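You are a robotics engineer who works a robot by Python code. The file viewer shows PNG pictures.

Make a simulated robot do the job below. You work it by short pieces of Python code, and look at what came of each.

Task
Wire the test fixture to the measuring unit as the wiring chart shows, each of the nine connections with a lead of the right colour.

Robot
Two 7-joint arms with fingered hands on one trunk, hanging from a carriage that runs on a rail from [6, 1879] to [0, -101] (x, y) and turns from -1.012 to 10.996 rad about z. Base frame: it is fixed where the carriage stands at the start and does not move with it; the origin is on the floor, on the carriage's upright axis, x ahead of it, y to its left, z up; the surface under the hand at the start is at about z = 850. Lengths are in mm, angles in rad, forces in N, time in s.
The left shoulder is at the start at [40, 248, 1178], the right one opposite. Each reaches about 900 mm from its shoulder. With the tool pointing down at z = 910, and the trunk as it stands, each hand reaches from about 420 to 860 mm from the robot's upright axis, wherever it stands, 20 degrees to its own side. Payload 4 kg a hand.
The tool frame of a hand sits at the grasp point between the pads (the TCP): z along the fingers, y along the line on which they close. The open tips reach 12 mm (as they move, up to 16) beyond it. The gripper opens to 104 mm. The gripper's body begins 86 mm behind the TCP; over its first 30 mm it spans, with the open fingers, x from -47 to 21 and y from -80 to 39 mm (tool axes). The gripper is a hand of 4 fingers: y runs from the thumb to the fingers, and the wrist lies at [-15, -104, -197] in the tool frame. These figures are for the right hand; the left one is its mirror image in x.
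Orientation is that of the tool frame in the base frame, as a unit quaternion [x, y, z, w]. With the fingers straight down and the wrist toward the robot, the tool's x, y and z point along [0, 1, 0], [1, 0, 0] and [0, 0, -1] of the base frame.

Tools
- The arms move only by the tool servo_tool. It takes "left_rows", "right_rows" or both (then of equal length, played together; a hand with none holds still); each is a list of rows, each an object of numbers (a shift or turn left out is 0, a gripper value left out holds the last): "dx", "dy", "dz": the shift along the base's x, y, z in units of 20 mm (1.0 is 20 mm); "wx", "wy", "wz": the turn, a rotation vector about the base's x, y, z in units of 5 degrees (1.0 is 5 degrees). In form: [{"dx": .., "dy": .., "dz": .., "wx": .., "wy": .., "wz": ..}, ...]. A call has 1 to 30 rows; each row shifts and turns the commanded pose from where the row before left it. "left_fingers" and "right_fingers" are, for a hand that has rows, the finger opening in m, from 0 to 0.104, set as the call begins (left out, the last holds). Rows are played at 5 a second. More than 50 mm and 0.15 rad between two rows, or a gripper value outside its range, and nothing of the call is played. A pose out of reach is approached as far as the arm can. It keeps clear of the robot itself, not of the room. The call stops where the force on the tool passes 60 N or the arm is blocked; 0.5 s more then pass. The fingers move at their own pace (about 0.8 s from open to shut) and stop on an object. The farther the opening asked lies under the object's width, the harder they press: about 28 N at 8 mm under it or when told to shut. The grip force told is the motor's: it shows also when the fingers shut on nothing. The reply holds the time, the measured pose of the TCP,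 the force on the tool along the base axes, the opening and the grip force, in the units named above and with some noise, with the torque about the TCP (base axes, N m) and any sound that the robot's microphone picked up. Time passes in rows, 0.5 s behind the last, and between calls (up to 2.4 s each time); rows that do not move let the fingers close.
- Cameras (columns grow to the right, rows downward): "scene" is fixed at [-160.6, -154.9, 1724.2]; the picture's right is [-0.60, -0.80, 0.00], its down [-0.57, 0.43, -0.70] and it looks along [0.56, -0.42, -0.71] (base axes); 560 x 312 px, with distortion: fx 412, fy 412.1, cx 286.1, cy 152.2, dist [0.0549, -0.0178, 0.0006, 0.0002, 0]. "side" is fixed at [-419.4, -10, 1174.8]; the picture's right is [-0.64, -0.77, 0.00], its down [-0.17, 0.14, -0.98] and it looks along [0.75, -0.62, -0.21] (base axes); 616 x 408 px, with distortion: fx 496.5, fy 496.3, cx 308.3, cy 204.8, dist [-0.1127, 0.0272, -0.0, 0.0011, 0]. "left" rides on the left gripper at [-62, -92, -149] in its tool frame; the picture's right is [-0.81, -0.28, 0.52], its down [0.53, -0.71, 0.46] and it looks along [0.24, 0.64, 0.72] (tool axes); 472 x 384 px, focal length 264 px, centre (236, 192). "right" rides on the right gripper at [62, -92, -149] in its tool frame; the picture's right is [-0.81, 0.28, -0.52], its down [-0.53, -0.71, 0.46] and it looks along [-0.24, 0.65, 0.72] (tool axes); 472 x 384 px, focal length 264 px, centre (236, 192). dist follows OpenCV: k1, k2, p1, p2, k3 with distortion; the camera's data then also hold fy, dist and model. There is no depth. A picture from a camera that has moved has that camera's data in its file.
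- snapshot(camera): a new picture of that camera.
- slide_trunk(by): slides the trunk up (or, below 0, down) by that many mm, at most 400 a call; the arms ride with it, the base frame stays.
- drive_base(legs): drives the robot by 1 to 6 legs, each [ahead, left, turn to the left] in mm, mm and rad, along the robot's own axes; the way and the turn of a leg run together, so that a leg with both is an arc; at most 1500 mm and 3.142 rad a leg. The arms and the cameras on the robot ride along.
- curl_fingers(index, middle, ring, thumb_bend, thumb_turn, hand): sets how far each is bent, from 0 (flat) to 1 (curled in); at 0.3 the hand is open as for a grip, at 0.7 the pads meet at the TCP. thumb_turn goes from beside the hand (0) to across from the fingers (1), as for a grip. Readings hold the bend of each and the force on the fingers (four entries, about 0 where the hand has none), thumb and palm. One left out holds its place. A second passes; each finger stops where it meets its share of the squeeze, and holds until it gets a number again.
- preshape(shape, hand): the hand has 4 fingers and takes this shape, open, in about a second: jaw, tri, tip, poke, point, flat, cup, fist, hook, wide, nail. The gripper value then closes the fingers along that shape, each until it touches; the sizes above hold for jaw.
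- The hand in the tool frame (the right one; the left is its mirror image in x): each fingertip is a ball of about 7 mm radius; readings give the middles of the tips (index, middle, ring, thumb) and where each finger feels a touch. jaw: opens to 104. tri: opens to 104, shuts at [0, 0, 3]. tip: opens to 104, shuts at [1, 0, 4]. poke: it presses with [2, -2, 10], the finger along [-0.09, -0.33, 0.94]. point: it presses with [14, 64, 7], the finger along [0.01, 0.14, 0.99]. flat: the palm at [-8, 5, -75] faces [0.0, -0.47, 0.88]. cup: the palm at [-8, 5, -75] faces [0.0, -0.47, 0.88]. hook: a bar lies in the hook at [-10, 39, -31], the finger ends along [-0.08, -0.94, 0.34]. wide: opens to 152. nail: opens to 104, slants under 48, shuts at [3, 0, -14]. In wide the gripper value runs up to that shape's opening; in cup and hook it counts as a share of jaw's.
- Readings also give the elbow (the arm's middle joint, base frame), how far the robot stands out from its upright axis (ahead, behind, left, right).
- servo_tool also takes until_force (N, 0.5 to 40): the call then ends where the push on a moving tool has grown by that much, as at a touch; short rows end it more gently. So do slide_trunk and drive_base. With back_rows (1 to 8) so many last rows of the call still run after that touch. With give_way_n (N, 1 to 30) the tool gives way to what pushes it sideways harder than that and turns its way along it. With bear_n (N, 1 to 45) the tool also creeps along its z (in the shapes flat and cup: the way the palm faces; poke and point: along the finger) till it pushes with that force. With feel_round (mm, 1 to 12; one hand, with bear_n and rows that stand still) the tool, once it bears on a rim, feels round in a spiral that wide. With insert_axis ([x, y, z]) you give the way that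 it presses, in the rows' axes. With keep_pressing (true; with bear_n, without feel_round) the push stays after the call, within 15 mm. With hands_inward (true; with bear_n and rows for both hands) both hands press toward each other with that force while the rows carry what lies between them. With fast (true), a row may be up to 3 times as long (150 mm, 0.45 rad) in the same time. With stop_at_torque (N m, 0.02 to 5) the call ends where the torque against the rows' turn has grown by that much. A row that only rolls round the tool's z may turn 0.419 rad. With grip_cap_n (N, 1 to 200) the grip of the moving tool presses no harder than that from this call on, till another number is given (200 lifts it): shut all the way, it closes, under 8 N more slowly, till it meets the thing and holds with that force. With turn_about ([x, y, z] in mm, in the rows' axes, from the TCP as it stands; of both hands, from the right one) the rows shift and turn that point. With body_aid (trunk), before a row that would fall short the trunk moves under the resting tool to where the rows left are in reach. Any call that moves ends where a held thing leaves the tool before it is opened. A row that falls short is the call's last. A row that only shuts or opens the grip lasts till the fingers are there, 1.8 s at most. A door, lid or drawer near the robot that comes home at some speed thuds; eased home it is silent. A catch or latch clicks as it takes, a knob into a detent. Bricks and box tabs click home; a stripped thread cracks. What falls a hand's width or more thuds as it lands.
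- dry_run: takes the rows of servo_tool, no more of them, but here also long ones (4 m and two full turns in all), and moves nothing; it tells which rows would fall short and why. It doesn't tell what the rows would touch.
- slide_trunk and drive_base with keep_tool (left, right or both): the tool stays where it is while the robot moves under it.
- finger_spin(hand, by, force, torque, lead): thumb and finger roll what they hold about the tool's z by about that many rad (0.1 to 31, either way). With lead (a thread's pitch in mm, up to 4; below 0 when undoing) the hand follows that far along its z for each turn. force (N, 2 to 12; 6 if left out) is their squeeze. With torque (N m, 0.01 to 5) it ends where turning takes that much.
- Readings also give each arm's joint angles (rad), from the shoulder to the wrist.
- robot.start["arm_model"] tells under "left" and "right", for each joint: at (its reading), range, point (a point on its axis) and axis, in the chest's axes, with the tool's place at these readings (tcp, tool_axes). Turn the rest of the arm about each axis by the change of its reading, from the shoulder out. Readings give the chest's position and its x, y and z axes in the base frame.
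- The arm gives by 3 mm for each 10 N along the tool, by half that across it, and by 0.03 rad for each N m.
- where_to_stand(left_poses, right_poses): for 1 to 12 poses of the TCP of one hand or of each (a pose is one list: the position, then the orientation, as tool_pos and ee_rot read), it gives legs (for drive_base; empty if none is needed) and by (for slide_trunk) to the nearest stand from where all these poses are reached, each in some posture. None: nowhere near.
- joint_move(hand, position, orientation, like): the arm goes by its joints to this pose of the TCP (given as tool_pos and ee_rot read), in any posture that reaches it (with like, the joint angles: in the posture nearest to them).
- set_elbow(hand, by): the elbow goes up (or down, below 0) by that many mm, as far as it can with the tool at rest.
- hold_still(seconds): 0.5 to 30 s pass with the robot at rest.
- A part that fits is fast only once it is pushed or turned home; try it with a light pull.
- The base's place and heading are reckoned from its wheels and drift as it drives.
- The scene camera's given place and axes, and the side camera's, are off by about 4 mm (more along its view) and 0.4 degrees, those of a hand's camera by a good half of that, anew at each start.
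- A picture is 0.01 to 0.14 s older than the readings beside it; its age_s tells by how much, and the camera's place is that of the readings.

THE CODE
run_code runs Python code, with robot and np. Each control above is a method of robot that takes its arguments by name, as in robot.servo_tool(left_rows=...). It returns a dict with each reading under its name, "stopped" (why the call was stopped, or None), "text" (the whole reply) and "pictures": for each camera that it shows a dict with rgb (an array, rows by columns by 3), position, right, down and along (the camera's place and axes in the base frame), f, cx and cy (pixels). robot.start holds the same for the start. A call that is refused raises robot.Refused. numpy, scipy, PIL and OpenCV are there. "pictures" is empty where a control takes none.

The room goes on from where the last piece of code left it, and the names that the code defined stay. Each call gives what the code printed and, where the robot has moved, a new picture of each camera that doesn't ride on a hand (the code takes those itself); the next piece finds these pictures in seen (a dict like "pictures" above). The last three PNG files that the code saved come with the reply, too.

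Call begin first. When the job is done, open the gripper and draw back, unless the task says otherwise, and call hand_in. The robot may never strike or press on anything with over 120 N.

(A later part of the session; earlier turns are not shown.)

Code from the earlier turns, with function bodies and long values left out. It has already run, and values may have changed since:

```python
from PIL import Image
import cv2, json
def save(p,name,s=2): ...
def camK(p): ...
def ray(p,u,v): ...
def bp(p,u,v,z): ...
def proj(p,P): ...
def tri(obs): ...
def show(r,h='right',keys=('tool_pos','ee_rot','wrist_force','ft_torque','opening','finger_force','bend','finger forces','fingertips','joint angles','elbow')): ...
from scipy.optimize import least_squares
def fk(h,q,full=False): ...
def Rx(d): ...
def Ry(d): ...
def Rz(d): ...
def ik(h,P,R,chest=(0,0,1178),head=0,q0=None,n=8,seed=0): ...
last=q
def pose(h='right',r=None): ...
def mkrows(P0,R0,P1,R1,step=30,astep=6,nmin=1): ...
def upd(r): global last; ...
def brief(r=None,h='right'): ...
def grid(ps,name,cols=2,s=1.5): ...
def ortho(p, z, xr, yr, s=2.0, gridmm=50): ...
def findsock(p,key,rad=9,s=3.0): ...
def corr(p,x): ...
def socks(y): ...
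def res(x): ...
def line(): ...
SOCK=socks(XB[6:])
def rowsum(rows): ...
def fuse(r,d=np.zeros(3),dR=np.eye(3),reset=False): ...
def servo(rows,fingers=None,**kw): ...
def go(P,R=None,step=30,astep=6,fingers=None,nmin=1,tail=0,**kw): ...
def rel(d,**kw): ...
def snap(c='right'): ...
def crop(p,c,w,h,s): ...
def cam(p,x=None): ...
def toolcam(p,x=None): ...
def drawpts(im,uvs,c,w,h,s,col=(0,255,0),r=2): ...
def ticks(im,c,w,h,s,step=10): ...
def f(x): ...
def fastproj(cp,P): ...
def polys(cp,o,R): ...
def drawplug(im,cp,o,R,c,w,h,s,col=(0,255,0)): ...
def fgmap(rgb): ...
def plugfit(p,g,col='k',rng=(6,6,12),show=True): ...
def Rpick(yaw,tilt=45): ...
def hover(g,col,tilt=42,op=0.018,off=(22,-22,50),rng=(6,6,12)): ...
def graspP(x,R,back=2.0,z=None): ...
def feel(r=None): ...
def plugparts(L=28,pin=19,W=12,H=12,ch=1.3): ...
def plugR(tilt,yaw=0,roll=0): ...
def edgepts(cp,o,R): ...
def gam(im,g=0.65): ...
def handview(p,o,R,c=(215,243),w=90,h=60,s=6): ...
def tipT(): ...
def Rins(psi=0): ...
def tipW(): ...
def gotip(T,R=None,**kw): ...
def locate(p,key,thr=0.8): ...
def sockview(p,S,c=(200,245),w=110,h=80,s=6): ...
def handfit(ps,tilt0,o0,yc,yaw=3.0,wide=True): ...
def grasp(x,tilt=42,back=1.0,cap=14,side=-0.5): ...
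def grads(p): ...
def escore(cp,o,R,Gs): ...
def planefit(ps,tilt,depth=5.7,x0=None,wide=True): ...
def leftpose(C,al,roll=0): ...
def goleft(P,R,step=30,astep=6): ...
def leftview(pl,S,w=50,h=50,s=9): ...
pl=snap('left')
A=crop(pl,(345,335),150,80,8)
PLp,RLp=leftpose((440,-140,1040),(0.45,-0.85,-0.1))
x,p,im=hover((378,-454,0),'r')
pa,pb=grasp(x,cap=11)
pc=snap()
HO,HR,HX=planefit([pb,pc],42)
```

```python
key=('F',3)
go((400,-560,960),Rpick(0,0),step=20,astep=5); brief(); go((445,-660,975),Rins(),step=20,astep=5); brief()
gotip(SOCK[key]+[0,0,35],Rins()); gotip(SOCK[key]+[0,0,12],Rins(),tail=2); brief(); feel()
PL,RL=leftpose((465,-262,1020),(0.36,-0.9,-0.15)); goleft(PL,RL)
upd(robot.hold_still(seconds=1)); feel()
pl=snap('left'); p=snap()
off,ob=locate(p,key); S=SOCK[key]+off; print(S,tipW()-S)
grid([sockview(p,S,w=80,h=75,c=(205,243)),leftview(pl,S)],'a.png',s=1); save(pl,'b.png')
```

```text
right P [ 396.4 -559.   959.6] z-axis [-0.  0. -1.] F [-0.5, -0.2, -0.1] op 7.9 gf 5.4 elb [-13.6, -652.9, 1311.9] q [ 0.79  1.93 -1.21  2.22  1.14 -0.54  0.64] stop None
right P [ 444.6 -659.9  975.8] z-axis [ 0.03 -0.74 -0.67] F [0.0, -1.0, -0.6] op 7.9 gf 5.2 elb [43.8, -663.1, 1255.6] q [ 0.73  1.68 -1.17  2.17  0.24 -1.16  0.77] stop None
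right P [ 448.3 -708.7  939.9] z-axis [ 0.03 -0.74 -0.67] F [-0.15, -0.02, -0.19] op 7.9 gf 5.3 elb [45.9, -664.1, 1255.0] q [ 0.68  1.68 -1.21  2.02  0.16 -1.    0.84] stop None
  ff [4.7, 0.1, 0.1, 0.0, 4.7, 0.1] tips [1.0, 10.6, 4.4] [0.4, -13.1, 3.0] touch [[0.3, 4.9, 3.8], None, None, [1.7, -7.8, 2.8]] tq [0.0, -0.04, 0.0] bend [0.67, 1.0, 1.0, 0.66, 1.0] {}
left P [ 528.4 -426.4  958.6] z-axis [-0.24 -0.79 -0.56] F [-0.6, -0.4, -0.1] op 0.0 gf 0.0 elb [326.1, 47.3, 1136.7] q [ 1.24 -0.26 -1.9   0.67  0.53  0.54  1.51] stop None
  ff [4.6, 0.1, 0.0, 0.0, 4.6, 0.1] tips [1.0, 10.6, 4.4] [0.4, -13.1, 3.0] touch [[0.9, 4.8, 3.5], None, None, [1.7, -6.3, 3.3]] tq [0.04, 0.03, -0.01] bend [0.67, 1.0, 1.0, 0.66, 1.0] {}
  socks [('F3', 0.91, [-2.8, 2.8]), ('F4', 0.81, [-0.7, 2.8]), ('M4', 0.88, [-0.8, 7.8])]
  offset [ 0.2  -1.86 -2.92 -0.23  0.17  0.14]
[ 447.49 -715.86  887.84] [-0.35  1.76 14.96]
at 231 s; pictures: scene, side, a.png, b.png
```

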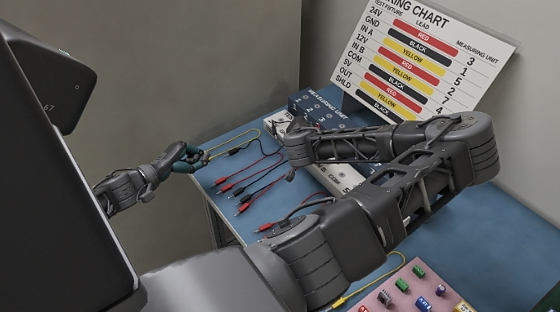

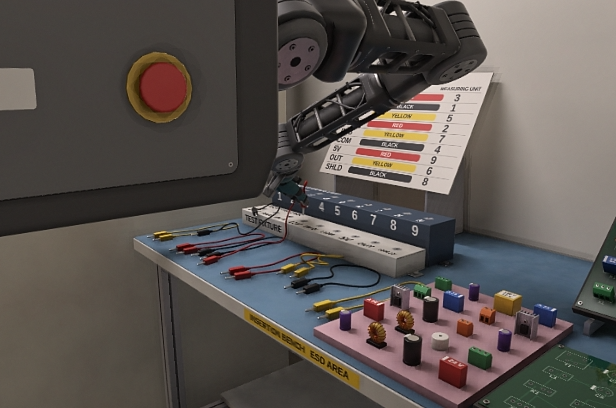

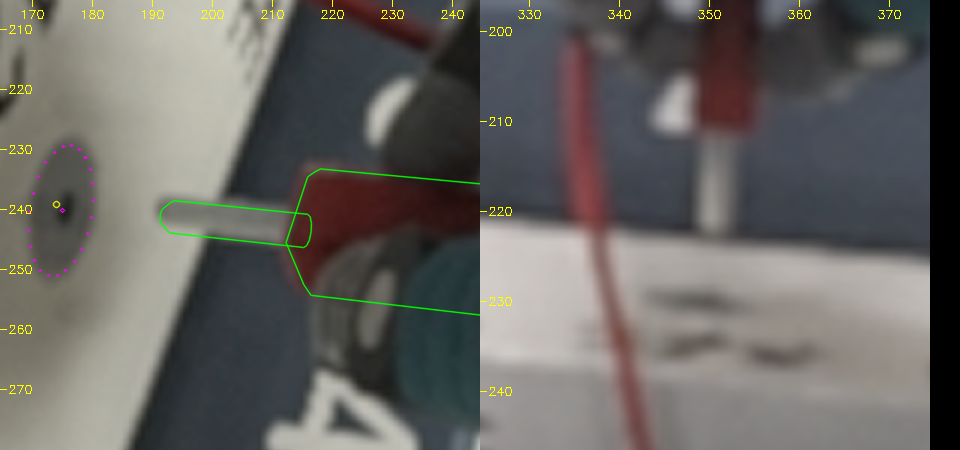

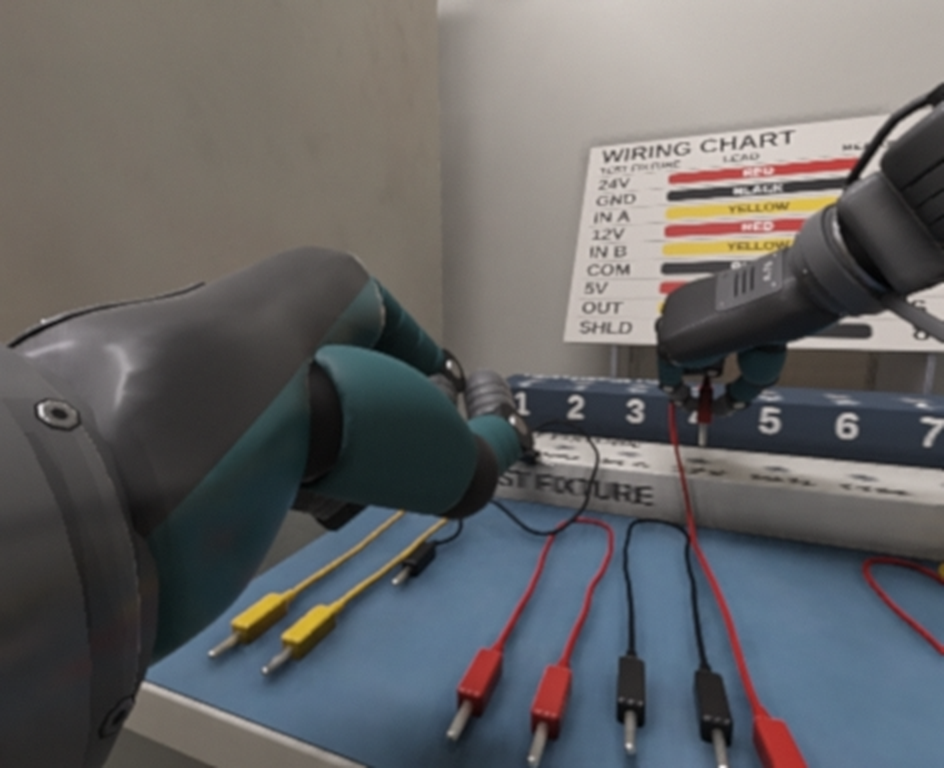

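```python
from scipy.special import erf
def ringfit(cp,S,uv0=None,win=1.45,mask=None):
    "subpixel centre of a socket ring (grey disc with dark hole) in any view"
    c=fastproj(cp,S[None])[0]; J=np.stack([fastproj(cp,(S+e)[None])[0]-c for e in np.eye(3)[:2]],1)   # px per mm
    uv=c.copy() if uv0 is None else np.array(uv0,float)
    g=cp['rgb'].astype(float).mean(2); Ji=np.linalg.inv(J); t=np.linspace(0,2*np.pi,40,endpoint=False); ss=4
    def model(uv,x0,y0,W,H,r):
        pts=(uv+ (J@np.stack([np.cos(t),np.sin(t)])).T*r-[x0,y0]+.5)*ss-.5
        m=np.zeros((H*ss,W*ss),np.uint8); cv2.fillConvexPoly(m,np.round(pts*64).astype(np.int32),255,cv2.LINE_AA,6)
        m=cv2.GaussianBlur(m.astype(np.float32)/255,(0,0),0.8*ss); return cv2.resize(m,(W,H),interpolation=cv2.INTER_AREA)
    for it in range(2):
        ext=np.abs(J).sum(1)*10+5; x0,y0=np.floor(uv-ext).astype(int); W,H=(2*ext).astype(int)+2
        yy,xx=np.mgrid[y0:y0+H,x0:x0+W]; I=g[y0:y0+H,x0:x0+W]
        M=cv2.dilate((model(uv,x0,y0,W,H,8.3*1.15)>0.1).astype(np.uint8),np.ones((3,3),np.uint8))>0
        if mask is not None: M&=mask[y0:y0+H,x0:x0+W]
        def f(x):
            a=model(x,x0,y0,W,H,8.3)[M]; b=model(x,x0,y0,W,H,2.1)[M]; X=(xx[M]-uv[0])/10; Y=(yy[M]-uv[1])/10
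            A=np.stack([np.ones_like(a),X,Y,a,b],1); co=np.linalg.lstsq(A,I[M],rcond=None)[0]; return A@co-I[M]
        s=least_squares(f,uv,diff_step=1e-3,loss='soft_l1',f_scale=4); uv=s.x
    return uv,float(np.std(s.fun))
def pinridge(p,uv0,n=7,hw=4):
    "centre line of an upright bright pin in the left picture, from rows above uv0"
    g=p['rgb'].astype(float)[...,:2].mean(2); u0=uv0[0]; out=[]
    for v in range(int(round(uv0[1]))-n-1,int(round(uv0[1]))-1):
        us=np.arange(int(round(u0))-hw,int(round(u0))+hw+1); I=g[v,us]
        s=least_squares(lambda x:x[0]+x[1]*0.5*(erf((us-x[2]+1.35)/1.1)-erf((us-x[2]-1.35)/1.1))-I,[I.min(),np.ptp(I),us[np.argmax(I)]],loss='soft_l1',f_scale=5); out.append((v,s.x[2],s.x[1]))
    return np.array(out)
uvR,e=ringfit(cam(p),S); uvL,e2=ringfit(pl,S,(348.3,230)); print(uvR,e,uvL,e2,proj(pl,S))
rd=pinridge(pl,(350.2,222.5),8); print(rd)
tipR=fastproj(toolcam(p),tipT()[None])[0]; tipLp=np.array([rd[-4:,1].mean()-0.2,222.8])
A,ea=tri([(cam(p),*uvR),(pl,*uvL)]); B,eb=tri([(cam(p),*tipR),(pl,*tipLp)]); print(A,ea,B,eb,B-A,tipW())
```

```text
[175.14 239.55] 5.037490252610013 [348.78 230.  ] 7.694310036584079 [[349.1  234.11]]
[[213.   350.77  38.15]
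 [214.   350.7   48.71]
 [215.   350.67  59.44]
 [216.   350.59  71.41]
 [217.   350.53  82.07]
 [218.   350.49  87.67]
 [219.   350.46  91.27]
 [220.   350.43  95.85]]
[ 447.1  -712.92  892.74] [3.0202118689086563, 3.020211868908443] [ 446.21 -711.74  906.09] [2.0044242730213844, 2.0044242730214155] [-0.89  1.19 13.35] [ 447.14 -714.1   902.79]
at 231 s; pictures: none, as the robot has not moved
```

```python
S=tipW()-(B-A); print(S)
gotip(S+[0,0,6],tail=3); p=snap(); pl=snap('left')
uvR,e=ringfit(cam(p),S); print(uvR,proj(cam(p),S),pinridge(pl,(349.5,226),8)[:,1])
V=[sockview(p,S,w=80,h=75,c=(205,243)),leftview(pl,S+[0,0,-6])]
gotip(S+[0,0,1.5],tail=2)
for dz in np.arange(1,-7,-0.75):
    gotip(S+[0,0,dz],tail=4); print(dz,last['right_tool_pos'],last['right_mean force'],last['right_finger_force'],last['right_fingertips'][0],last['right_fingertips'][3])
    if last['right_mean force'][2]>3.0: break
p=snap(); pl=snap('left'); c=(205,243)
V+=[ticks(gam(crop(p,c,80,75,6),0.7),c,80,75,6),leftview(pl,S+[0,0,-6])]
grid(V,'a.png',s=1,cols=2)
```

```text
[ 448.03 -715.29  889.45]
[183.28 241.53] [[184.61 240.51]] [349.34 349.27 349.24 349.24 349.21 349.15 349.1  345.54]
1.0 [448.9, -709.4, 927.9] [-0.22, -0.14, 0.05] 4.7 [1.0, 10.6, 4.4] [0.4, -13.1, 3.0]
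0.25 [449.0, -709.4, 927.9] [0.11, 0.12, -0.02] 4.8 [1.0, 10.6, 4.4] [0.4, -13.1, 3.0]
-0.5 [449.9, -709.6, 926.6] [-0.15, 0.04, -0.1] 4.8 [1.0, 10.6, 4.4] [0.4, -13.1, 3.0]
-1.25 [449.0, -710.1, 926.0] [-0.11, -0.02, 0.03] 4.6 [1.0, 10.6, 4.4] [0.4, -13.1, 3.0]
-2.0 [450.7, -710.8, 925.5] [-0.27, 0.06, 1.28] 5.4 [1.0, 10.6, 4.4] [0.2, -11.4, 3.0]
-2.75 [448.7, -710.2, 926.1] [-0.18, -0.05, 2.41] 10.5 [1.7, 9.9, 3.9] [0.0, -12.0, 2.5]
-3.5 [448.6, -709.8, 925.8] [0.26, 0.2, 4.04] 10.7 [1.7, 9.9, 3.9] [0.2, -11.2, 2.9]
at 241 s; pictures: scene, side, a.png
```

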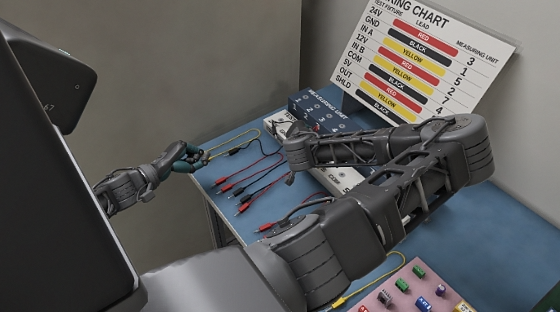

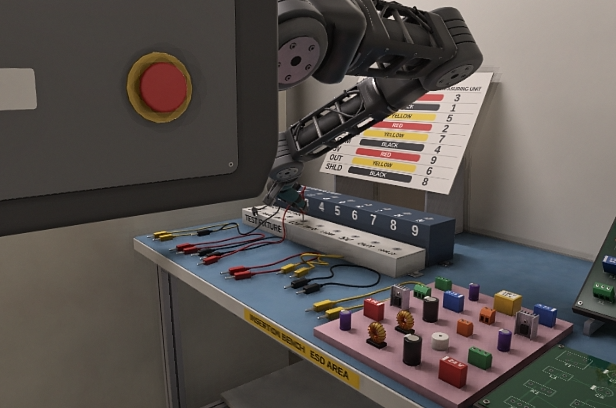

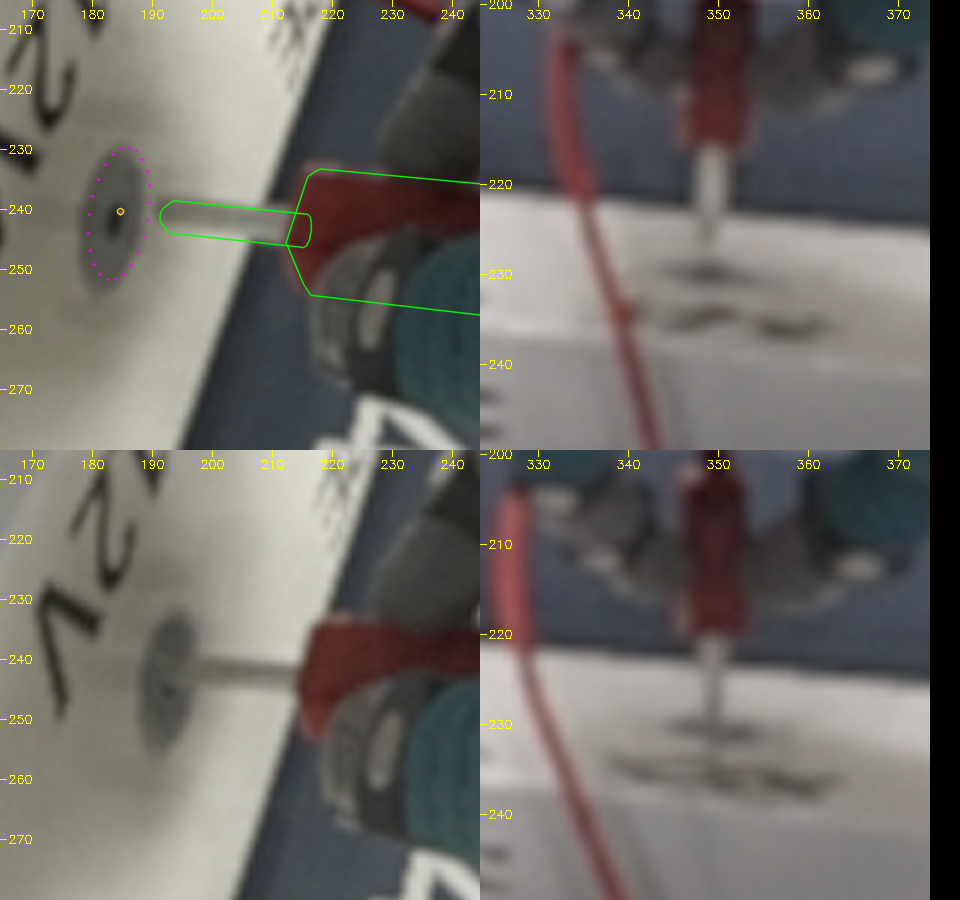

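```python
def nudge(d,wait=4,**kw):
    d=np.array(d,float)/20; return servo([dict(dx=float(d[0]),dy=float(d[1]),dz=float(d[2]))]+[{}]*wait,**kw)
def st(tag=''): print(tag,'F',last.get('right_mean force'),'gf',last['right_finger_force'],last['right_fingertips'][0],last['right_fingertips'][3],last['right_tool_pos'])
def zoom(p,c=(200,243),w=44,h=36,s=9): return ticks(gam(crop(p,c,w,h,s),0.8),c,w,h,s)
V=[]
nudge((0,0,1.6)); st(); V.append(zoom(snap()))
for i in range(7):
    nudge((-0.4,-0.4,0)); st(i); V.append(zoom(snap()))
grid(V,'a.png',s=1,cols=4)
```

```text
F [-0.3, 0.29, 1.95] gf 5.8 [1.2, 10.1, 4.3] [2.1, -11.9, 3.2] [449.3, -708.7, 925.7]
0 F [-0.58, 0.12, 1.55] gf 5.0 [0.9, 10.8, 3.7] [2.1, -11.9, 3.2] [449.3, -708.6, 925.6]
1 F [-0.2, 0.02, 1.26] gf 4.9 [0.9, 10.8, 3.7] [2.1, -11.9, 3.2] [449.4, -709.4, 925.1]
2 F [-0.12, -0.06, 0.07] gf 4.6 [0.9, 10.8, 3.7] [0.3, -12.4, 3.7] [448.9, -711.3, 926.5]
3 F [-0.26, 0.07, -0.13] gf 5.0 [0.9, 10.8, 3.7] [0.3, -12.4, 3.7] [448.9, -711.3, 926.5]
4 F [-0.07, 0.14, 1.46] gf 5.4 [0.9, 10.8, 3.7] [0.3, -12.4, 3.7] [447.8, -711.2, 924.6]
5 F [0.03, -0.04, 0.24] gf 5.3 [0.9, 10.8, 3.7] [0.3, -12.4, 3.7] [447.4, -712.1, 926.3]
6 F [-0.06, 0.01, -0.14] gf 5.3 [0.9, 10.8, 3.7] [0.3, -12.4, 3.7] [447.5, -711.9, 926.3]
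at 250 s; pictures: scene, side, a.png
```

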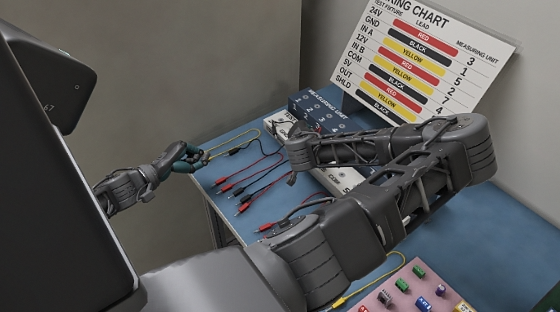

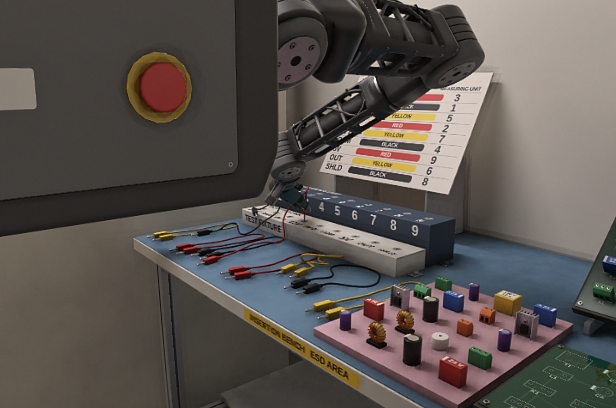

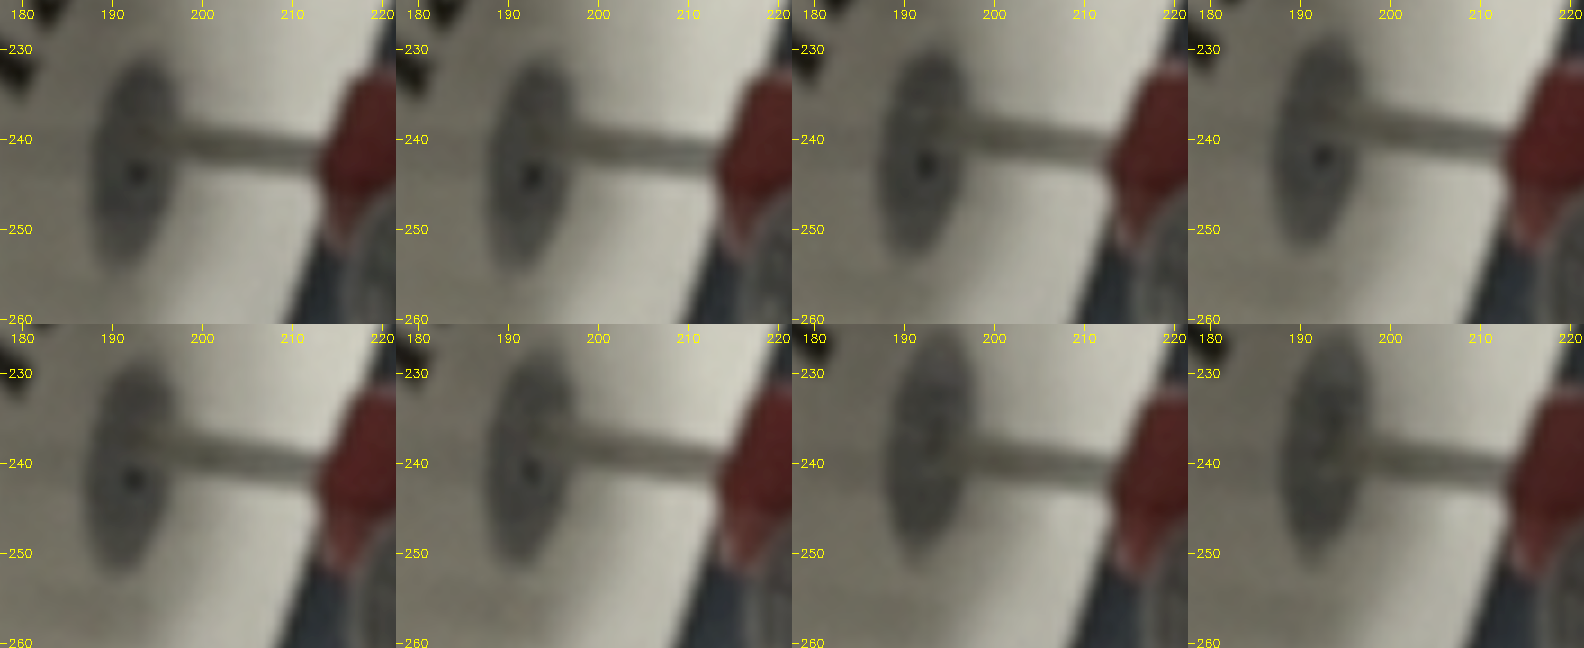

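```python
V=[]
for i in range(8):
    nudge((0,0,-0.8)); st(i); V.append(zoom(snap()))
    if last['right_mean force'][2]>5: break
grid(V,'a.png',s=1,cols=4)
```

```text
0 F [0.38, 0.1, -0.14] gf 5.1 [0.9, 10.8, 3.7] [-0.8, -11.9, 2.8] [447.7, -711.6, 924.5]
1 F [0.45, 0.07, 0.74] gf 5.2 [0.9, 10.8, 3.7] [-0.8, -11.9, 2.8] [447.4, -712.0, 923.6]
2 F [0.63, 0.06, 0.09] gf 5.0 [0.9, 10.8, 3.7] [1.1, -12.0, 3.3] [447.6, -712.4, 921.6]
3 F [0.09, -0.08, 0.57] gf 4.9 [0.9, 10.8, 3.7] [1.1, -12.0, 3.3] [447.5, -711.9, 921.1]
4 F [0.34, 0.42, 1.61] gf 5.1 [0.9, 10.8, 3.7] [1.1, -12.0, 3.3] [446.6, -711.5, 922.3]
5 F [0.37, 0.27, 1.95] gf 4.8 [0.9, 9.9, 4.4] [1.1, -12.0, 3.3] [448.0, -712.2, 919.7]
6 F [0.4, 0.39, 1.11] gf 4.8 [0.4, 10.5, 4.1] [1.1, -12.0, 3.3] [447.9, -712.2, 919.8]
7 F [0.38, 0.13, 2.16] gf 7.4 [0.6, 10.0, 4.2] [1.2, -11.0, 3.0] [445.8, -713.0, 918.1]
at 259 s; pictures: scene, side, a.png
```

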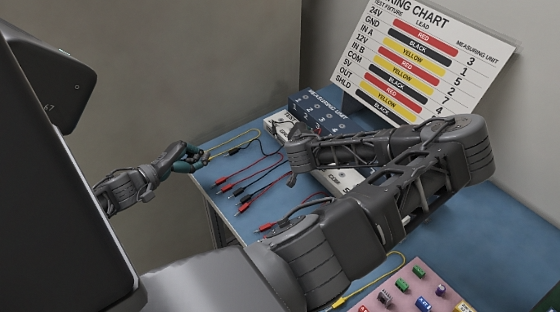

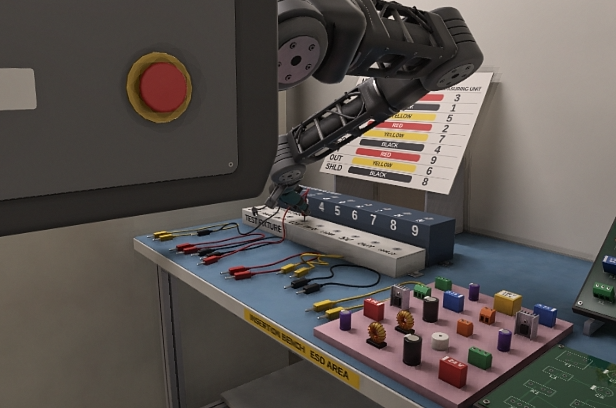

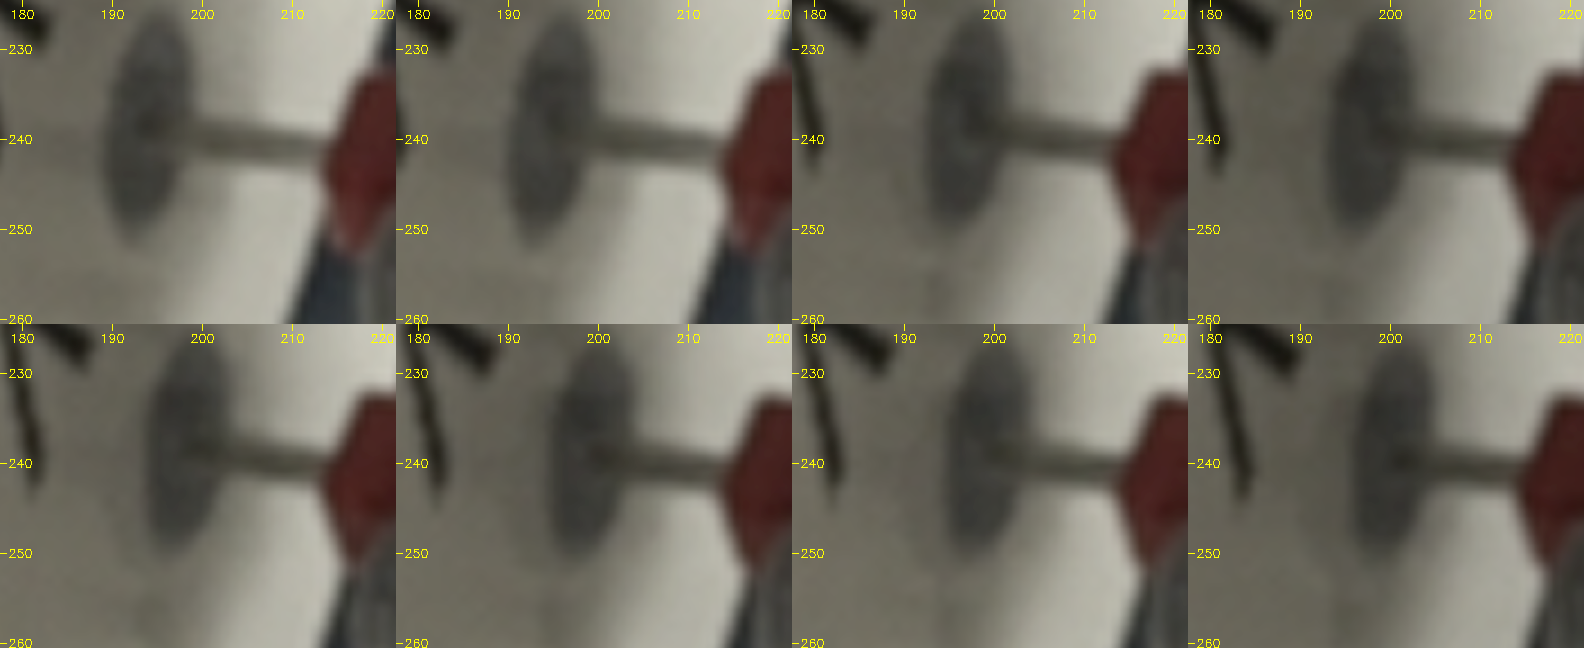

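```python
V=[]
for i in range(22):
    F=np.array(last['right_mean force']); lat=np.clip(F[:2]*0.35,-0.5,0.5)*(np.abs(F[:2])>0.5)
    nudge((lat[0],lat[1],-1.0)); st(i)
    if i%3==0: V.append(zoom(snap(),c=(212,243)))
    if last['right_mean force'][2]>11: break
V.append(zoom(snap(),c=(212,243)))
grid(V,'a.png',s=1,cols=4); pl=snap('left'); Image.fromarray(leftview(pl,S+[0,0,-6])).save('b.png')
```

```text
0 F [0.3, 0.2, 2.37] gf 10.5 [0.6, 10.0, 4.2] [1.2, -11.0, 3.0] [445.9, -713.0, 917.6]
1 F [0.28, 0.23, 3.71] gf 10.9 [0.6, 10.0, 4.2] [1.2, -11.0, 3.0] [447.4, -711.7, 917.8]
2 F [0.62, 0.32, 2.94] gf 10.2 [0.6, 10.0, 4.2] [1.2, -11.0, 3.0] [446.7, -712.9, 916.7]
3 F [-0.03, 0.14, 2.74] gf 11.3 [0.6, 10.0, 4.2] [1.2, -11.0, 3.0] [447.3, -712.5, 915.8]
4 F [-0.08, 0.22, 2.39] gf 10.7 [0.6, 10.0, 4.2] [1.2, -11.0, 3.0] [448.2, -712.0, 914.0]
5 F [0.19, 0.08, 3.03] gf 11.2 [0.6, 10.0, 4.2] [1.2, -11.0, 3.0] [447.1, -711.8, 912.7]
6 F [0.26, 0.18, 4.03] gf 11.0 [0.6, 10.0, 4.2] [1.2, -11.0, 3.0] [447.4, -711.7, 912.3]
7 F [-0.45, 0.4, 5.26] gf 11.5 [0.6, 10.0, 4.2] [1.2, -11.0, 3.0] [448.1, -712.4, 912.6]
8 F [-0.61, 0.92, 6.02] gf 10.7 [0.6, 10.0, 4.2] [1.2, -11.0, 3.0] [448.5, -712.5, 912.1]
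9 F [-0.58, 0.86, 6.17] gf 11.0 [0.6, 10.0, 4.2] [1.2, -11.0, 3.0] [449.2, -711.5, 911.7]
10 F [-0.41, 0.72, 7.78] gf 10.8 [0.6, 10.0, 4.2] [1.2, -11.0, 3.0] [447.9, -713.0, 911.7]
11 F [-0.45, 0.57, 7.72] gf 11.2 [0.6, 10.0, 4.2] [0.2, -11.0, 1.0] [448.8, -711.8, 909.6]
12 F [-0.6, 0.8, 9.03] gf 11.0 [0.6, 10.0, 4.2] [0.2, -11.0, 1.0] [448.7, -711.7, 909.2]
13 F [-0.78, 0.69, 9.27] gf 10.9 [0.6, 10.0, 4.2] [0.2, -11.0, 1.0] [448.7, -711.6, 909.2]
14 F [-0.03, 0.92, 10.6] gf 10.7 [0.9, 10.8, 3.9] [0.2, -11.0, 1.0] [448.6, -712.5, 908.4]
15 F [-0.06, 0.06, 7.95] gf 10.8 [1.2, 9.6, 3.8] [0.5, -10.4, 2.8] [449.0, -710.8, 907.1]
16 F [0.42, -0.58, 8.2] gf 11.0 [1.2, 9.6, 3.8] [0.5, -10.4, 2.8] [449.1, -710.6, 905.8]
17 F [0.59, -0.81, 8.67] gf 11.0 [1.2, 9.6, 3.8] [0.5, -10.4, 2.8] [448.2, -710.9, 904.5]
18 F [0.52, 0.39, 9.59] gf 11.2 [0.6, 10.7, 4.1] [0.5, -10.4, 2.8] [448.1, -711.1, 904.3]
19 F [0.51, 0.43, 10.56] gf 11.4 [0.6, 10.7, 4.1] [0.5, -10.4, 2.8] [447.9, -711.2, 904.2]
20 F [-1.14, 0.6, 9.89] gf 10.7 [1.6, 9.7, 3.3] [0.5, -10.4, 2.8] [448.9, -713.6, 903.5]
21 F [1.02, 0.45, 11.16] gf 10.6 [0.4, 11.1, 3.9] [0.5, -10.4, 2.8] [447.7, -711.1, 903.1]
at 284 s; pictures: scene, side, a.png, b.png
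```

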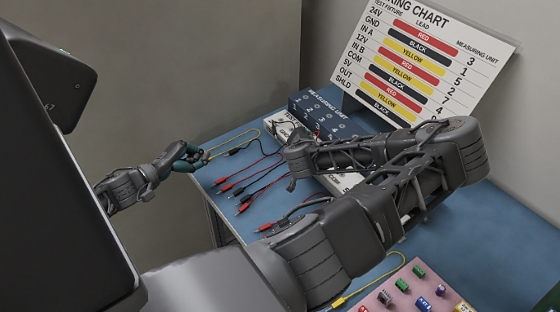

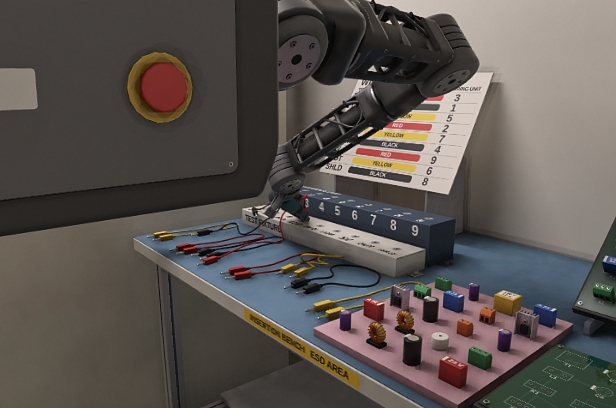

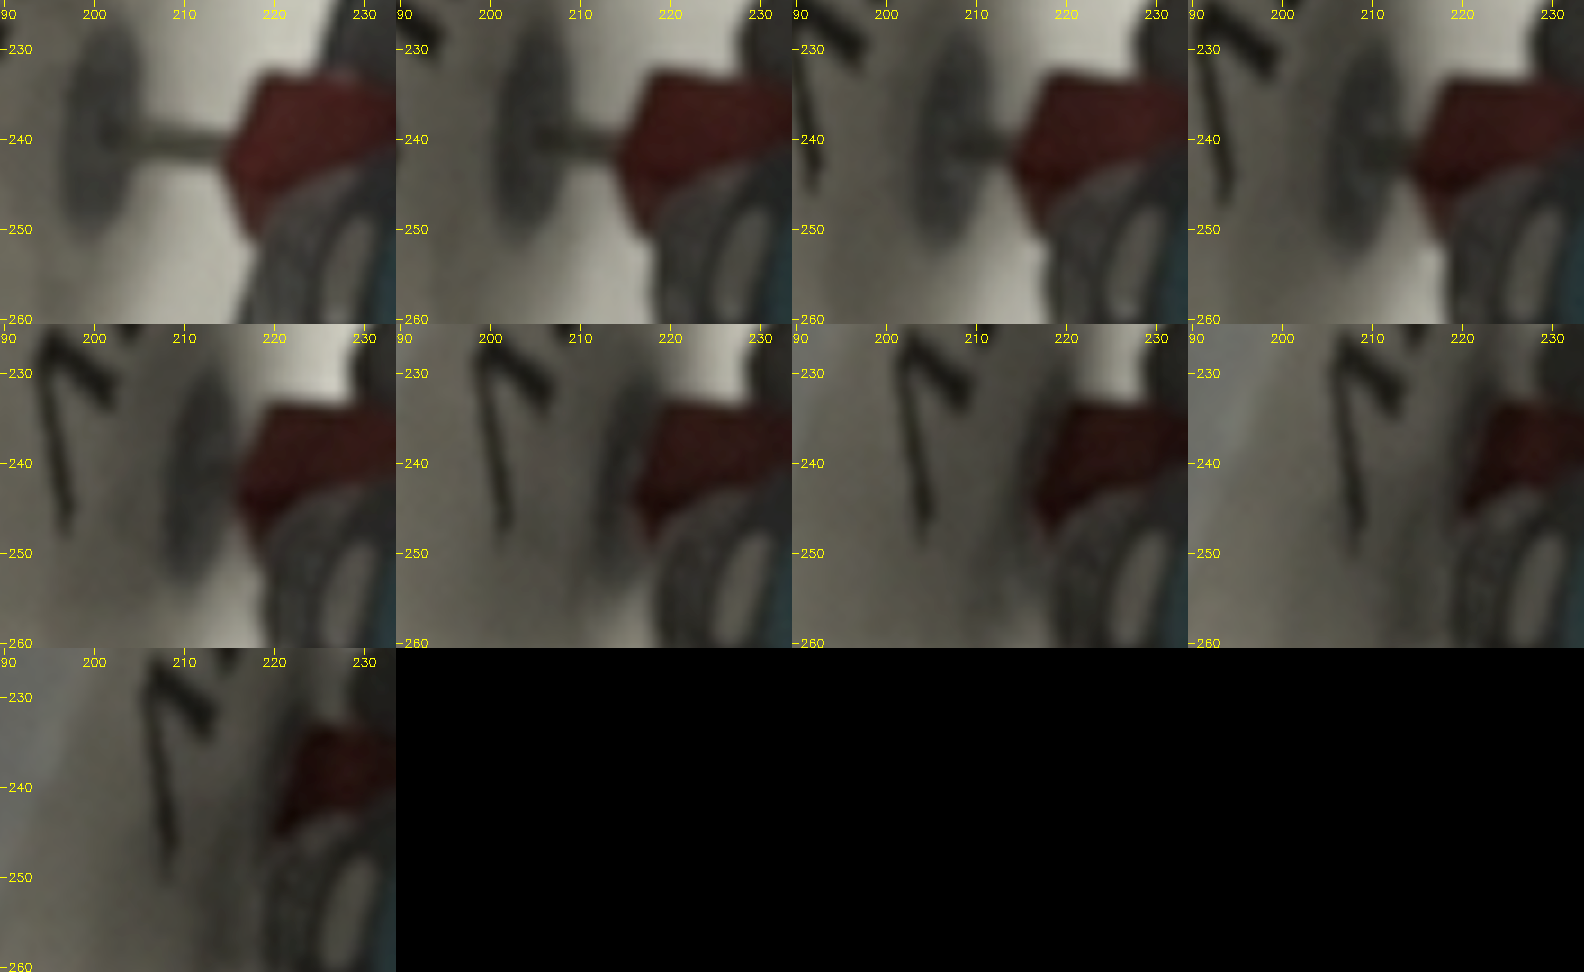

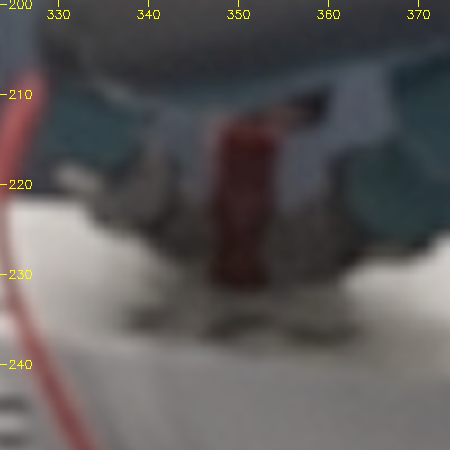

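```python
def unload(lim=1.0,n=12):
    for i in range(n):
        F=np.array(last.get('right_mean force',last['right_wrist_force']))
        if F[2]<lim: break
        nudge((0,0,min(3,max(0.7,F[2]/2.0))),wait=3)
    st('unloaded')
unload()
servo([{}]*5,fingers=0.019); st('open'); V=[zoom(snap(),c=(215,243),w=60,h=50,s=7)]; L=[snap('left')]
nudge((0,0,8)); servo([{}]*6,fingers=0.0,grip_cap_n=22); st('regrip'); V.append(zoom(snap(),c=(215,243),w=60,h=50,s=7))
for i in range(14):
    nudge((0,0,-1.2)); st(i)
    if last['right_mean force'][2]>15: break
V.append(zoom(snap(),c=(215,243),w=60,h=50,s=7)); L.append(snap('left'))
grid(V,'a.png',s=1,cols=3); grid([leftview(q,S+[0,0,-6]) for q in L],'b.png',s=1)
```

```text
unloaded F [3.31, -2.2, 0.31] gf 10.9 [0.4, 11.1, 3.9] [1.9, -10.7, 3.4] [447.9, -711.6, 904.3]
open F [0.79, -0.28, -0.06] gf 0.1 [-0.7, 16.9, 4.4] [0.8, -16.8, 2.3] [445.8, -710.1, 902.8]
regrip F [0.38, -0.42, 0.11] gf 22.1 [2.3, 12.1, 4.4] [0.8, -8.7, 1.9] [447.4, -712.0, 912.2]
0 F [0.77, -1.16, 0.44] gf 21.6 [2.3, 12.1, 4.4] [0.8, -8.7, 1.9] [447.4, -712.0, 912.2]
1 F [0.32, -0.68, 3.43] gf 22.2 [0.4, 11.8, 4.6] [0.3, -9.3, 2.2] [446.3, -710.5, 910.9]
2 F [-0.05, -0.2, 5.55] gf 22.1 [0.6, 11.0, 4.3] [0.3, -9.3, 2.2] [446.6, -710.2, 910.6]
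3 F [-0.43, -0.25, 6.4] gf 22.5 [0.6, 11.0, 4.3] [0.3, -9.3, 2.2] [446.7, -710.2, 910.5]
4 F [-1.5, 0.44, 9.9] gf 22.4 [0.6, 11.0, 4.3] [0.3, -9.3, 2.2] [446.5, -710.0, 910.1]
5 F [-2.03, 0.27, 10.54] gf 22.3 [0.6, 11.0, 4.3] [0.3, -9.3, 2.2] [446.7, -710.1, 910.1]
6 F [-3.35, 1.06, 14.0] gf 22.1 [1.7, 11.1, 2.4] [-1.1, -8.8, 2.5] [448.4, -712.0, 910.0]
7 F [-3.68, 0.99, 16.72] gf 21.6 [1.7, 11.1, 2.4] [-1.1, -8.8, 2.5] [448.4, -711.9, 909.7]
at 301 s; pictures: scene, side, a.png, b.png
```

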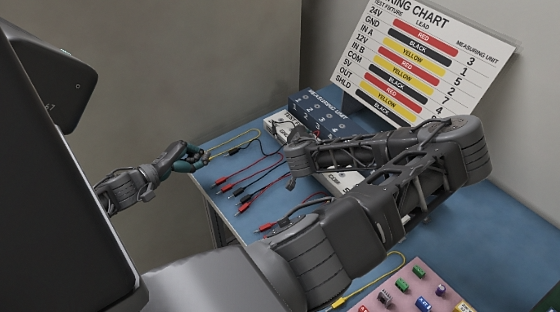

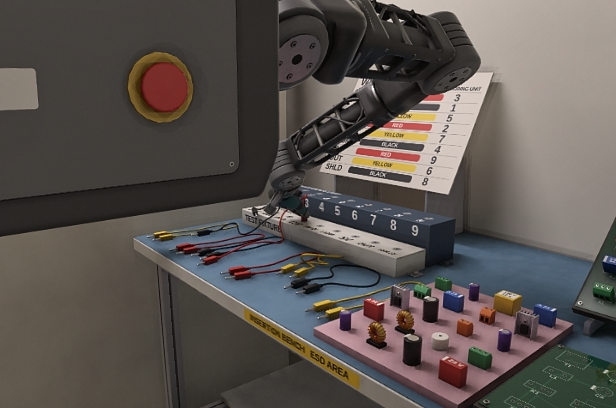

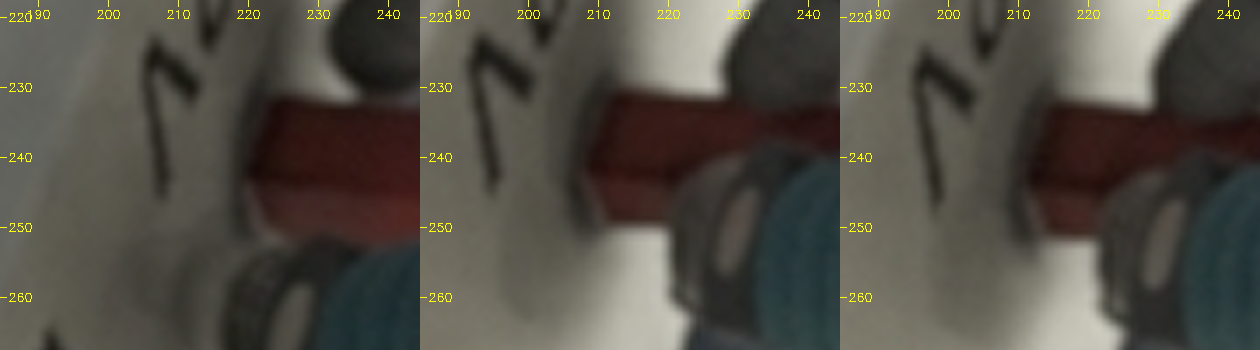

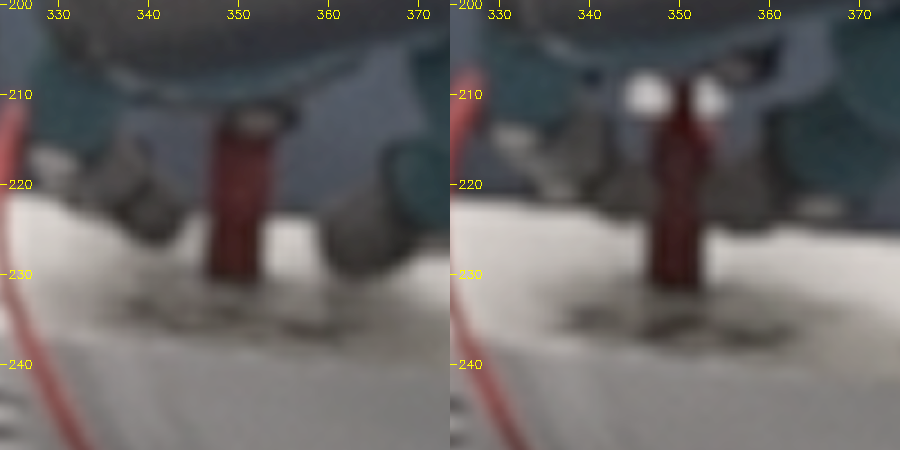

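```python
servo([{}]*2,grip_cap_n=14); unload(2.0)
servo([{}]*5,fingers=0.022); st('open')
L=[snap('left')]
for d in [(0,18,16),(0,20,22),(0,20,40)]:
    r=rel(d,step=4,until_force=3,tail=0); st(); print(last['right_wrist_force']); L.append(snap('left'))
    if r['stopped']: break
grid([gam(crop(q,(345,220),160,160,3),0.8) for q in L],'a.png',s=1,cols=4); save(snap(),'b.png')
```

```text
unloaded F [1.07, 2.87, 0.12] gf 14.0 [1.2, 9.0, 3.0] [-2.0, -6.3, 1.9] [447.3, -707.4, 902.9]
open F [-2.06, 2.66, 0.01] gf 0.1 [-0.4, 18.6, 4.1] [-0.4, -18.3, 2.8] [447.8, -710.4, 904.1]
 F None gf 0.0 [-0.4, 18.6, 4.1] [-0.4, -18.3, 2.8] [445.7, -691.1, 921.1]
[0.9, 0.5, 0.6]
 F None gf 0.1 [-0.4, 18.6, 4.1] [-0.4, -18.3, 2.8] [447.3, -673.5, 943.3]
[0.4, 0.4, 0.1]
 F None gf 0.0 [-0.4, 18.6, 4.1] [-0.4, -18.3, 2.8] [447.4, -651.6, 983.4]
[0.1, 1.2, -0.3]
at 312 s; pictures: scene, side, a.png, b.png
```

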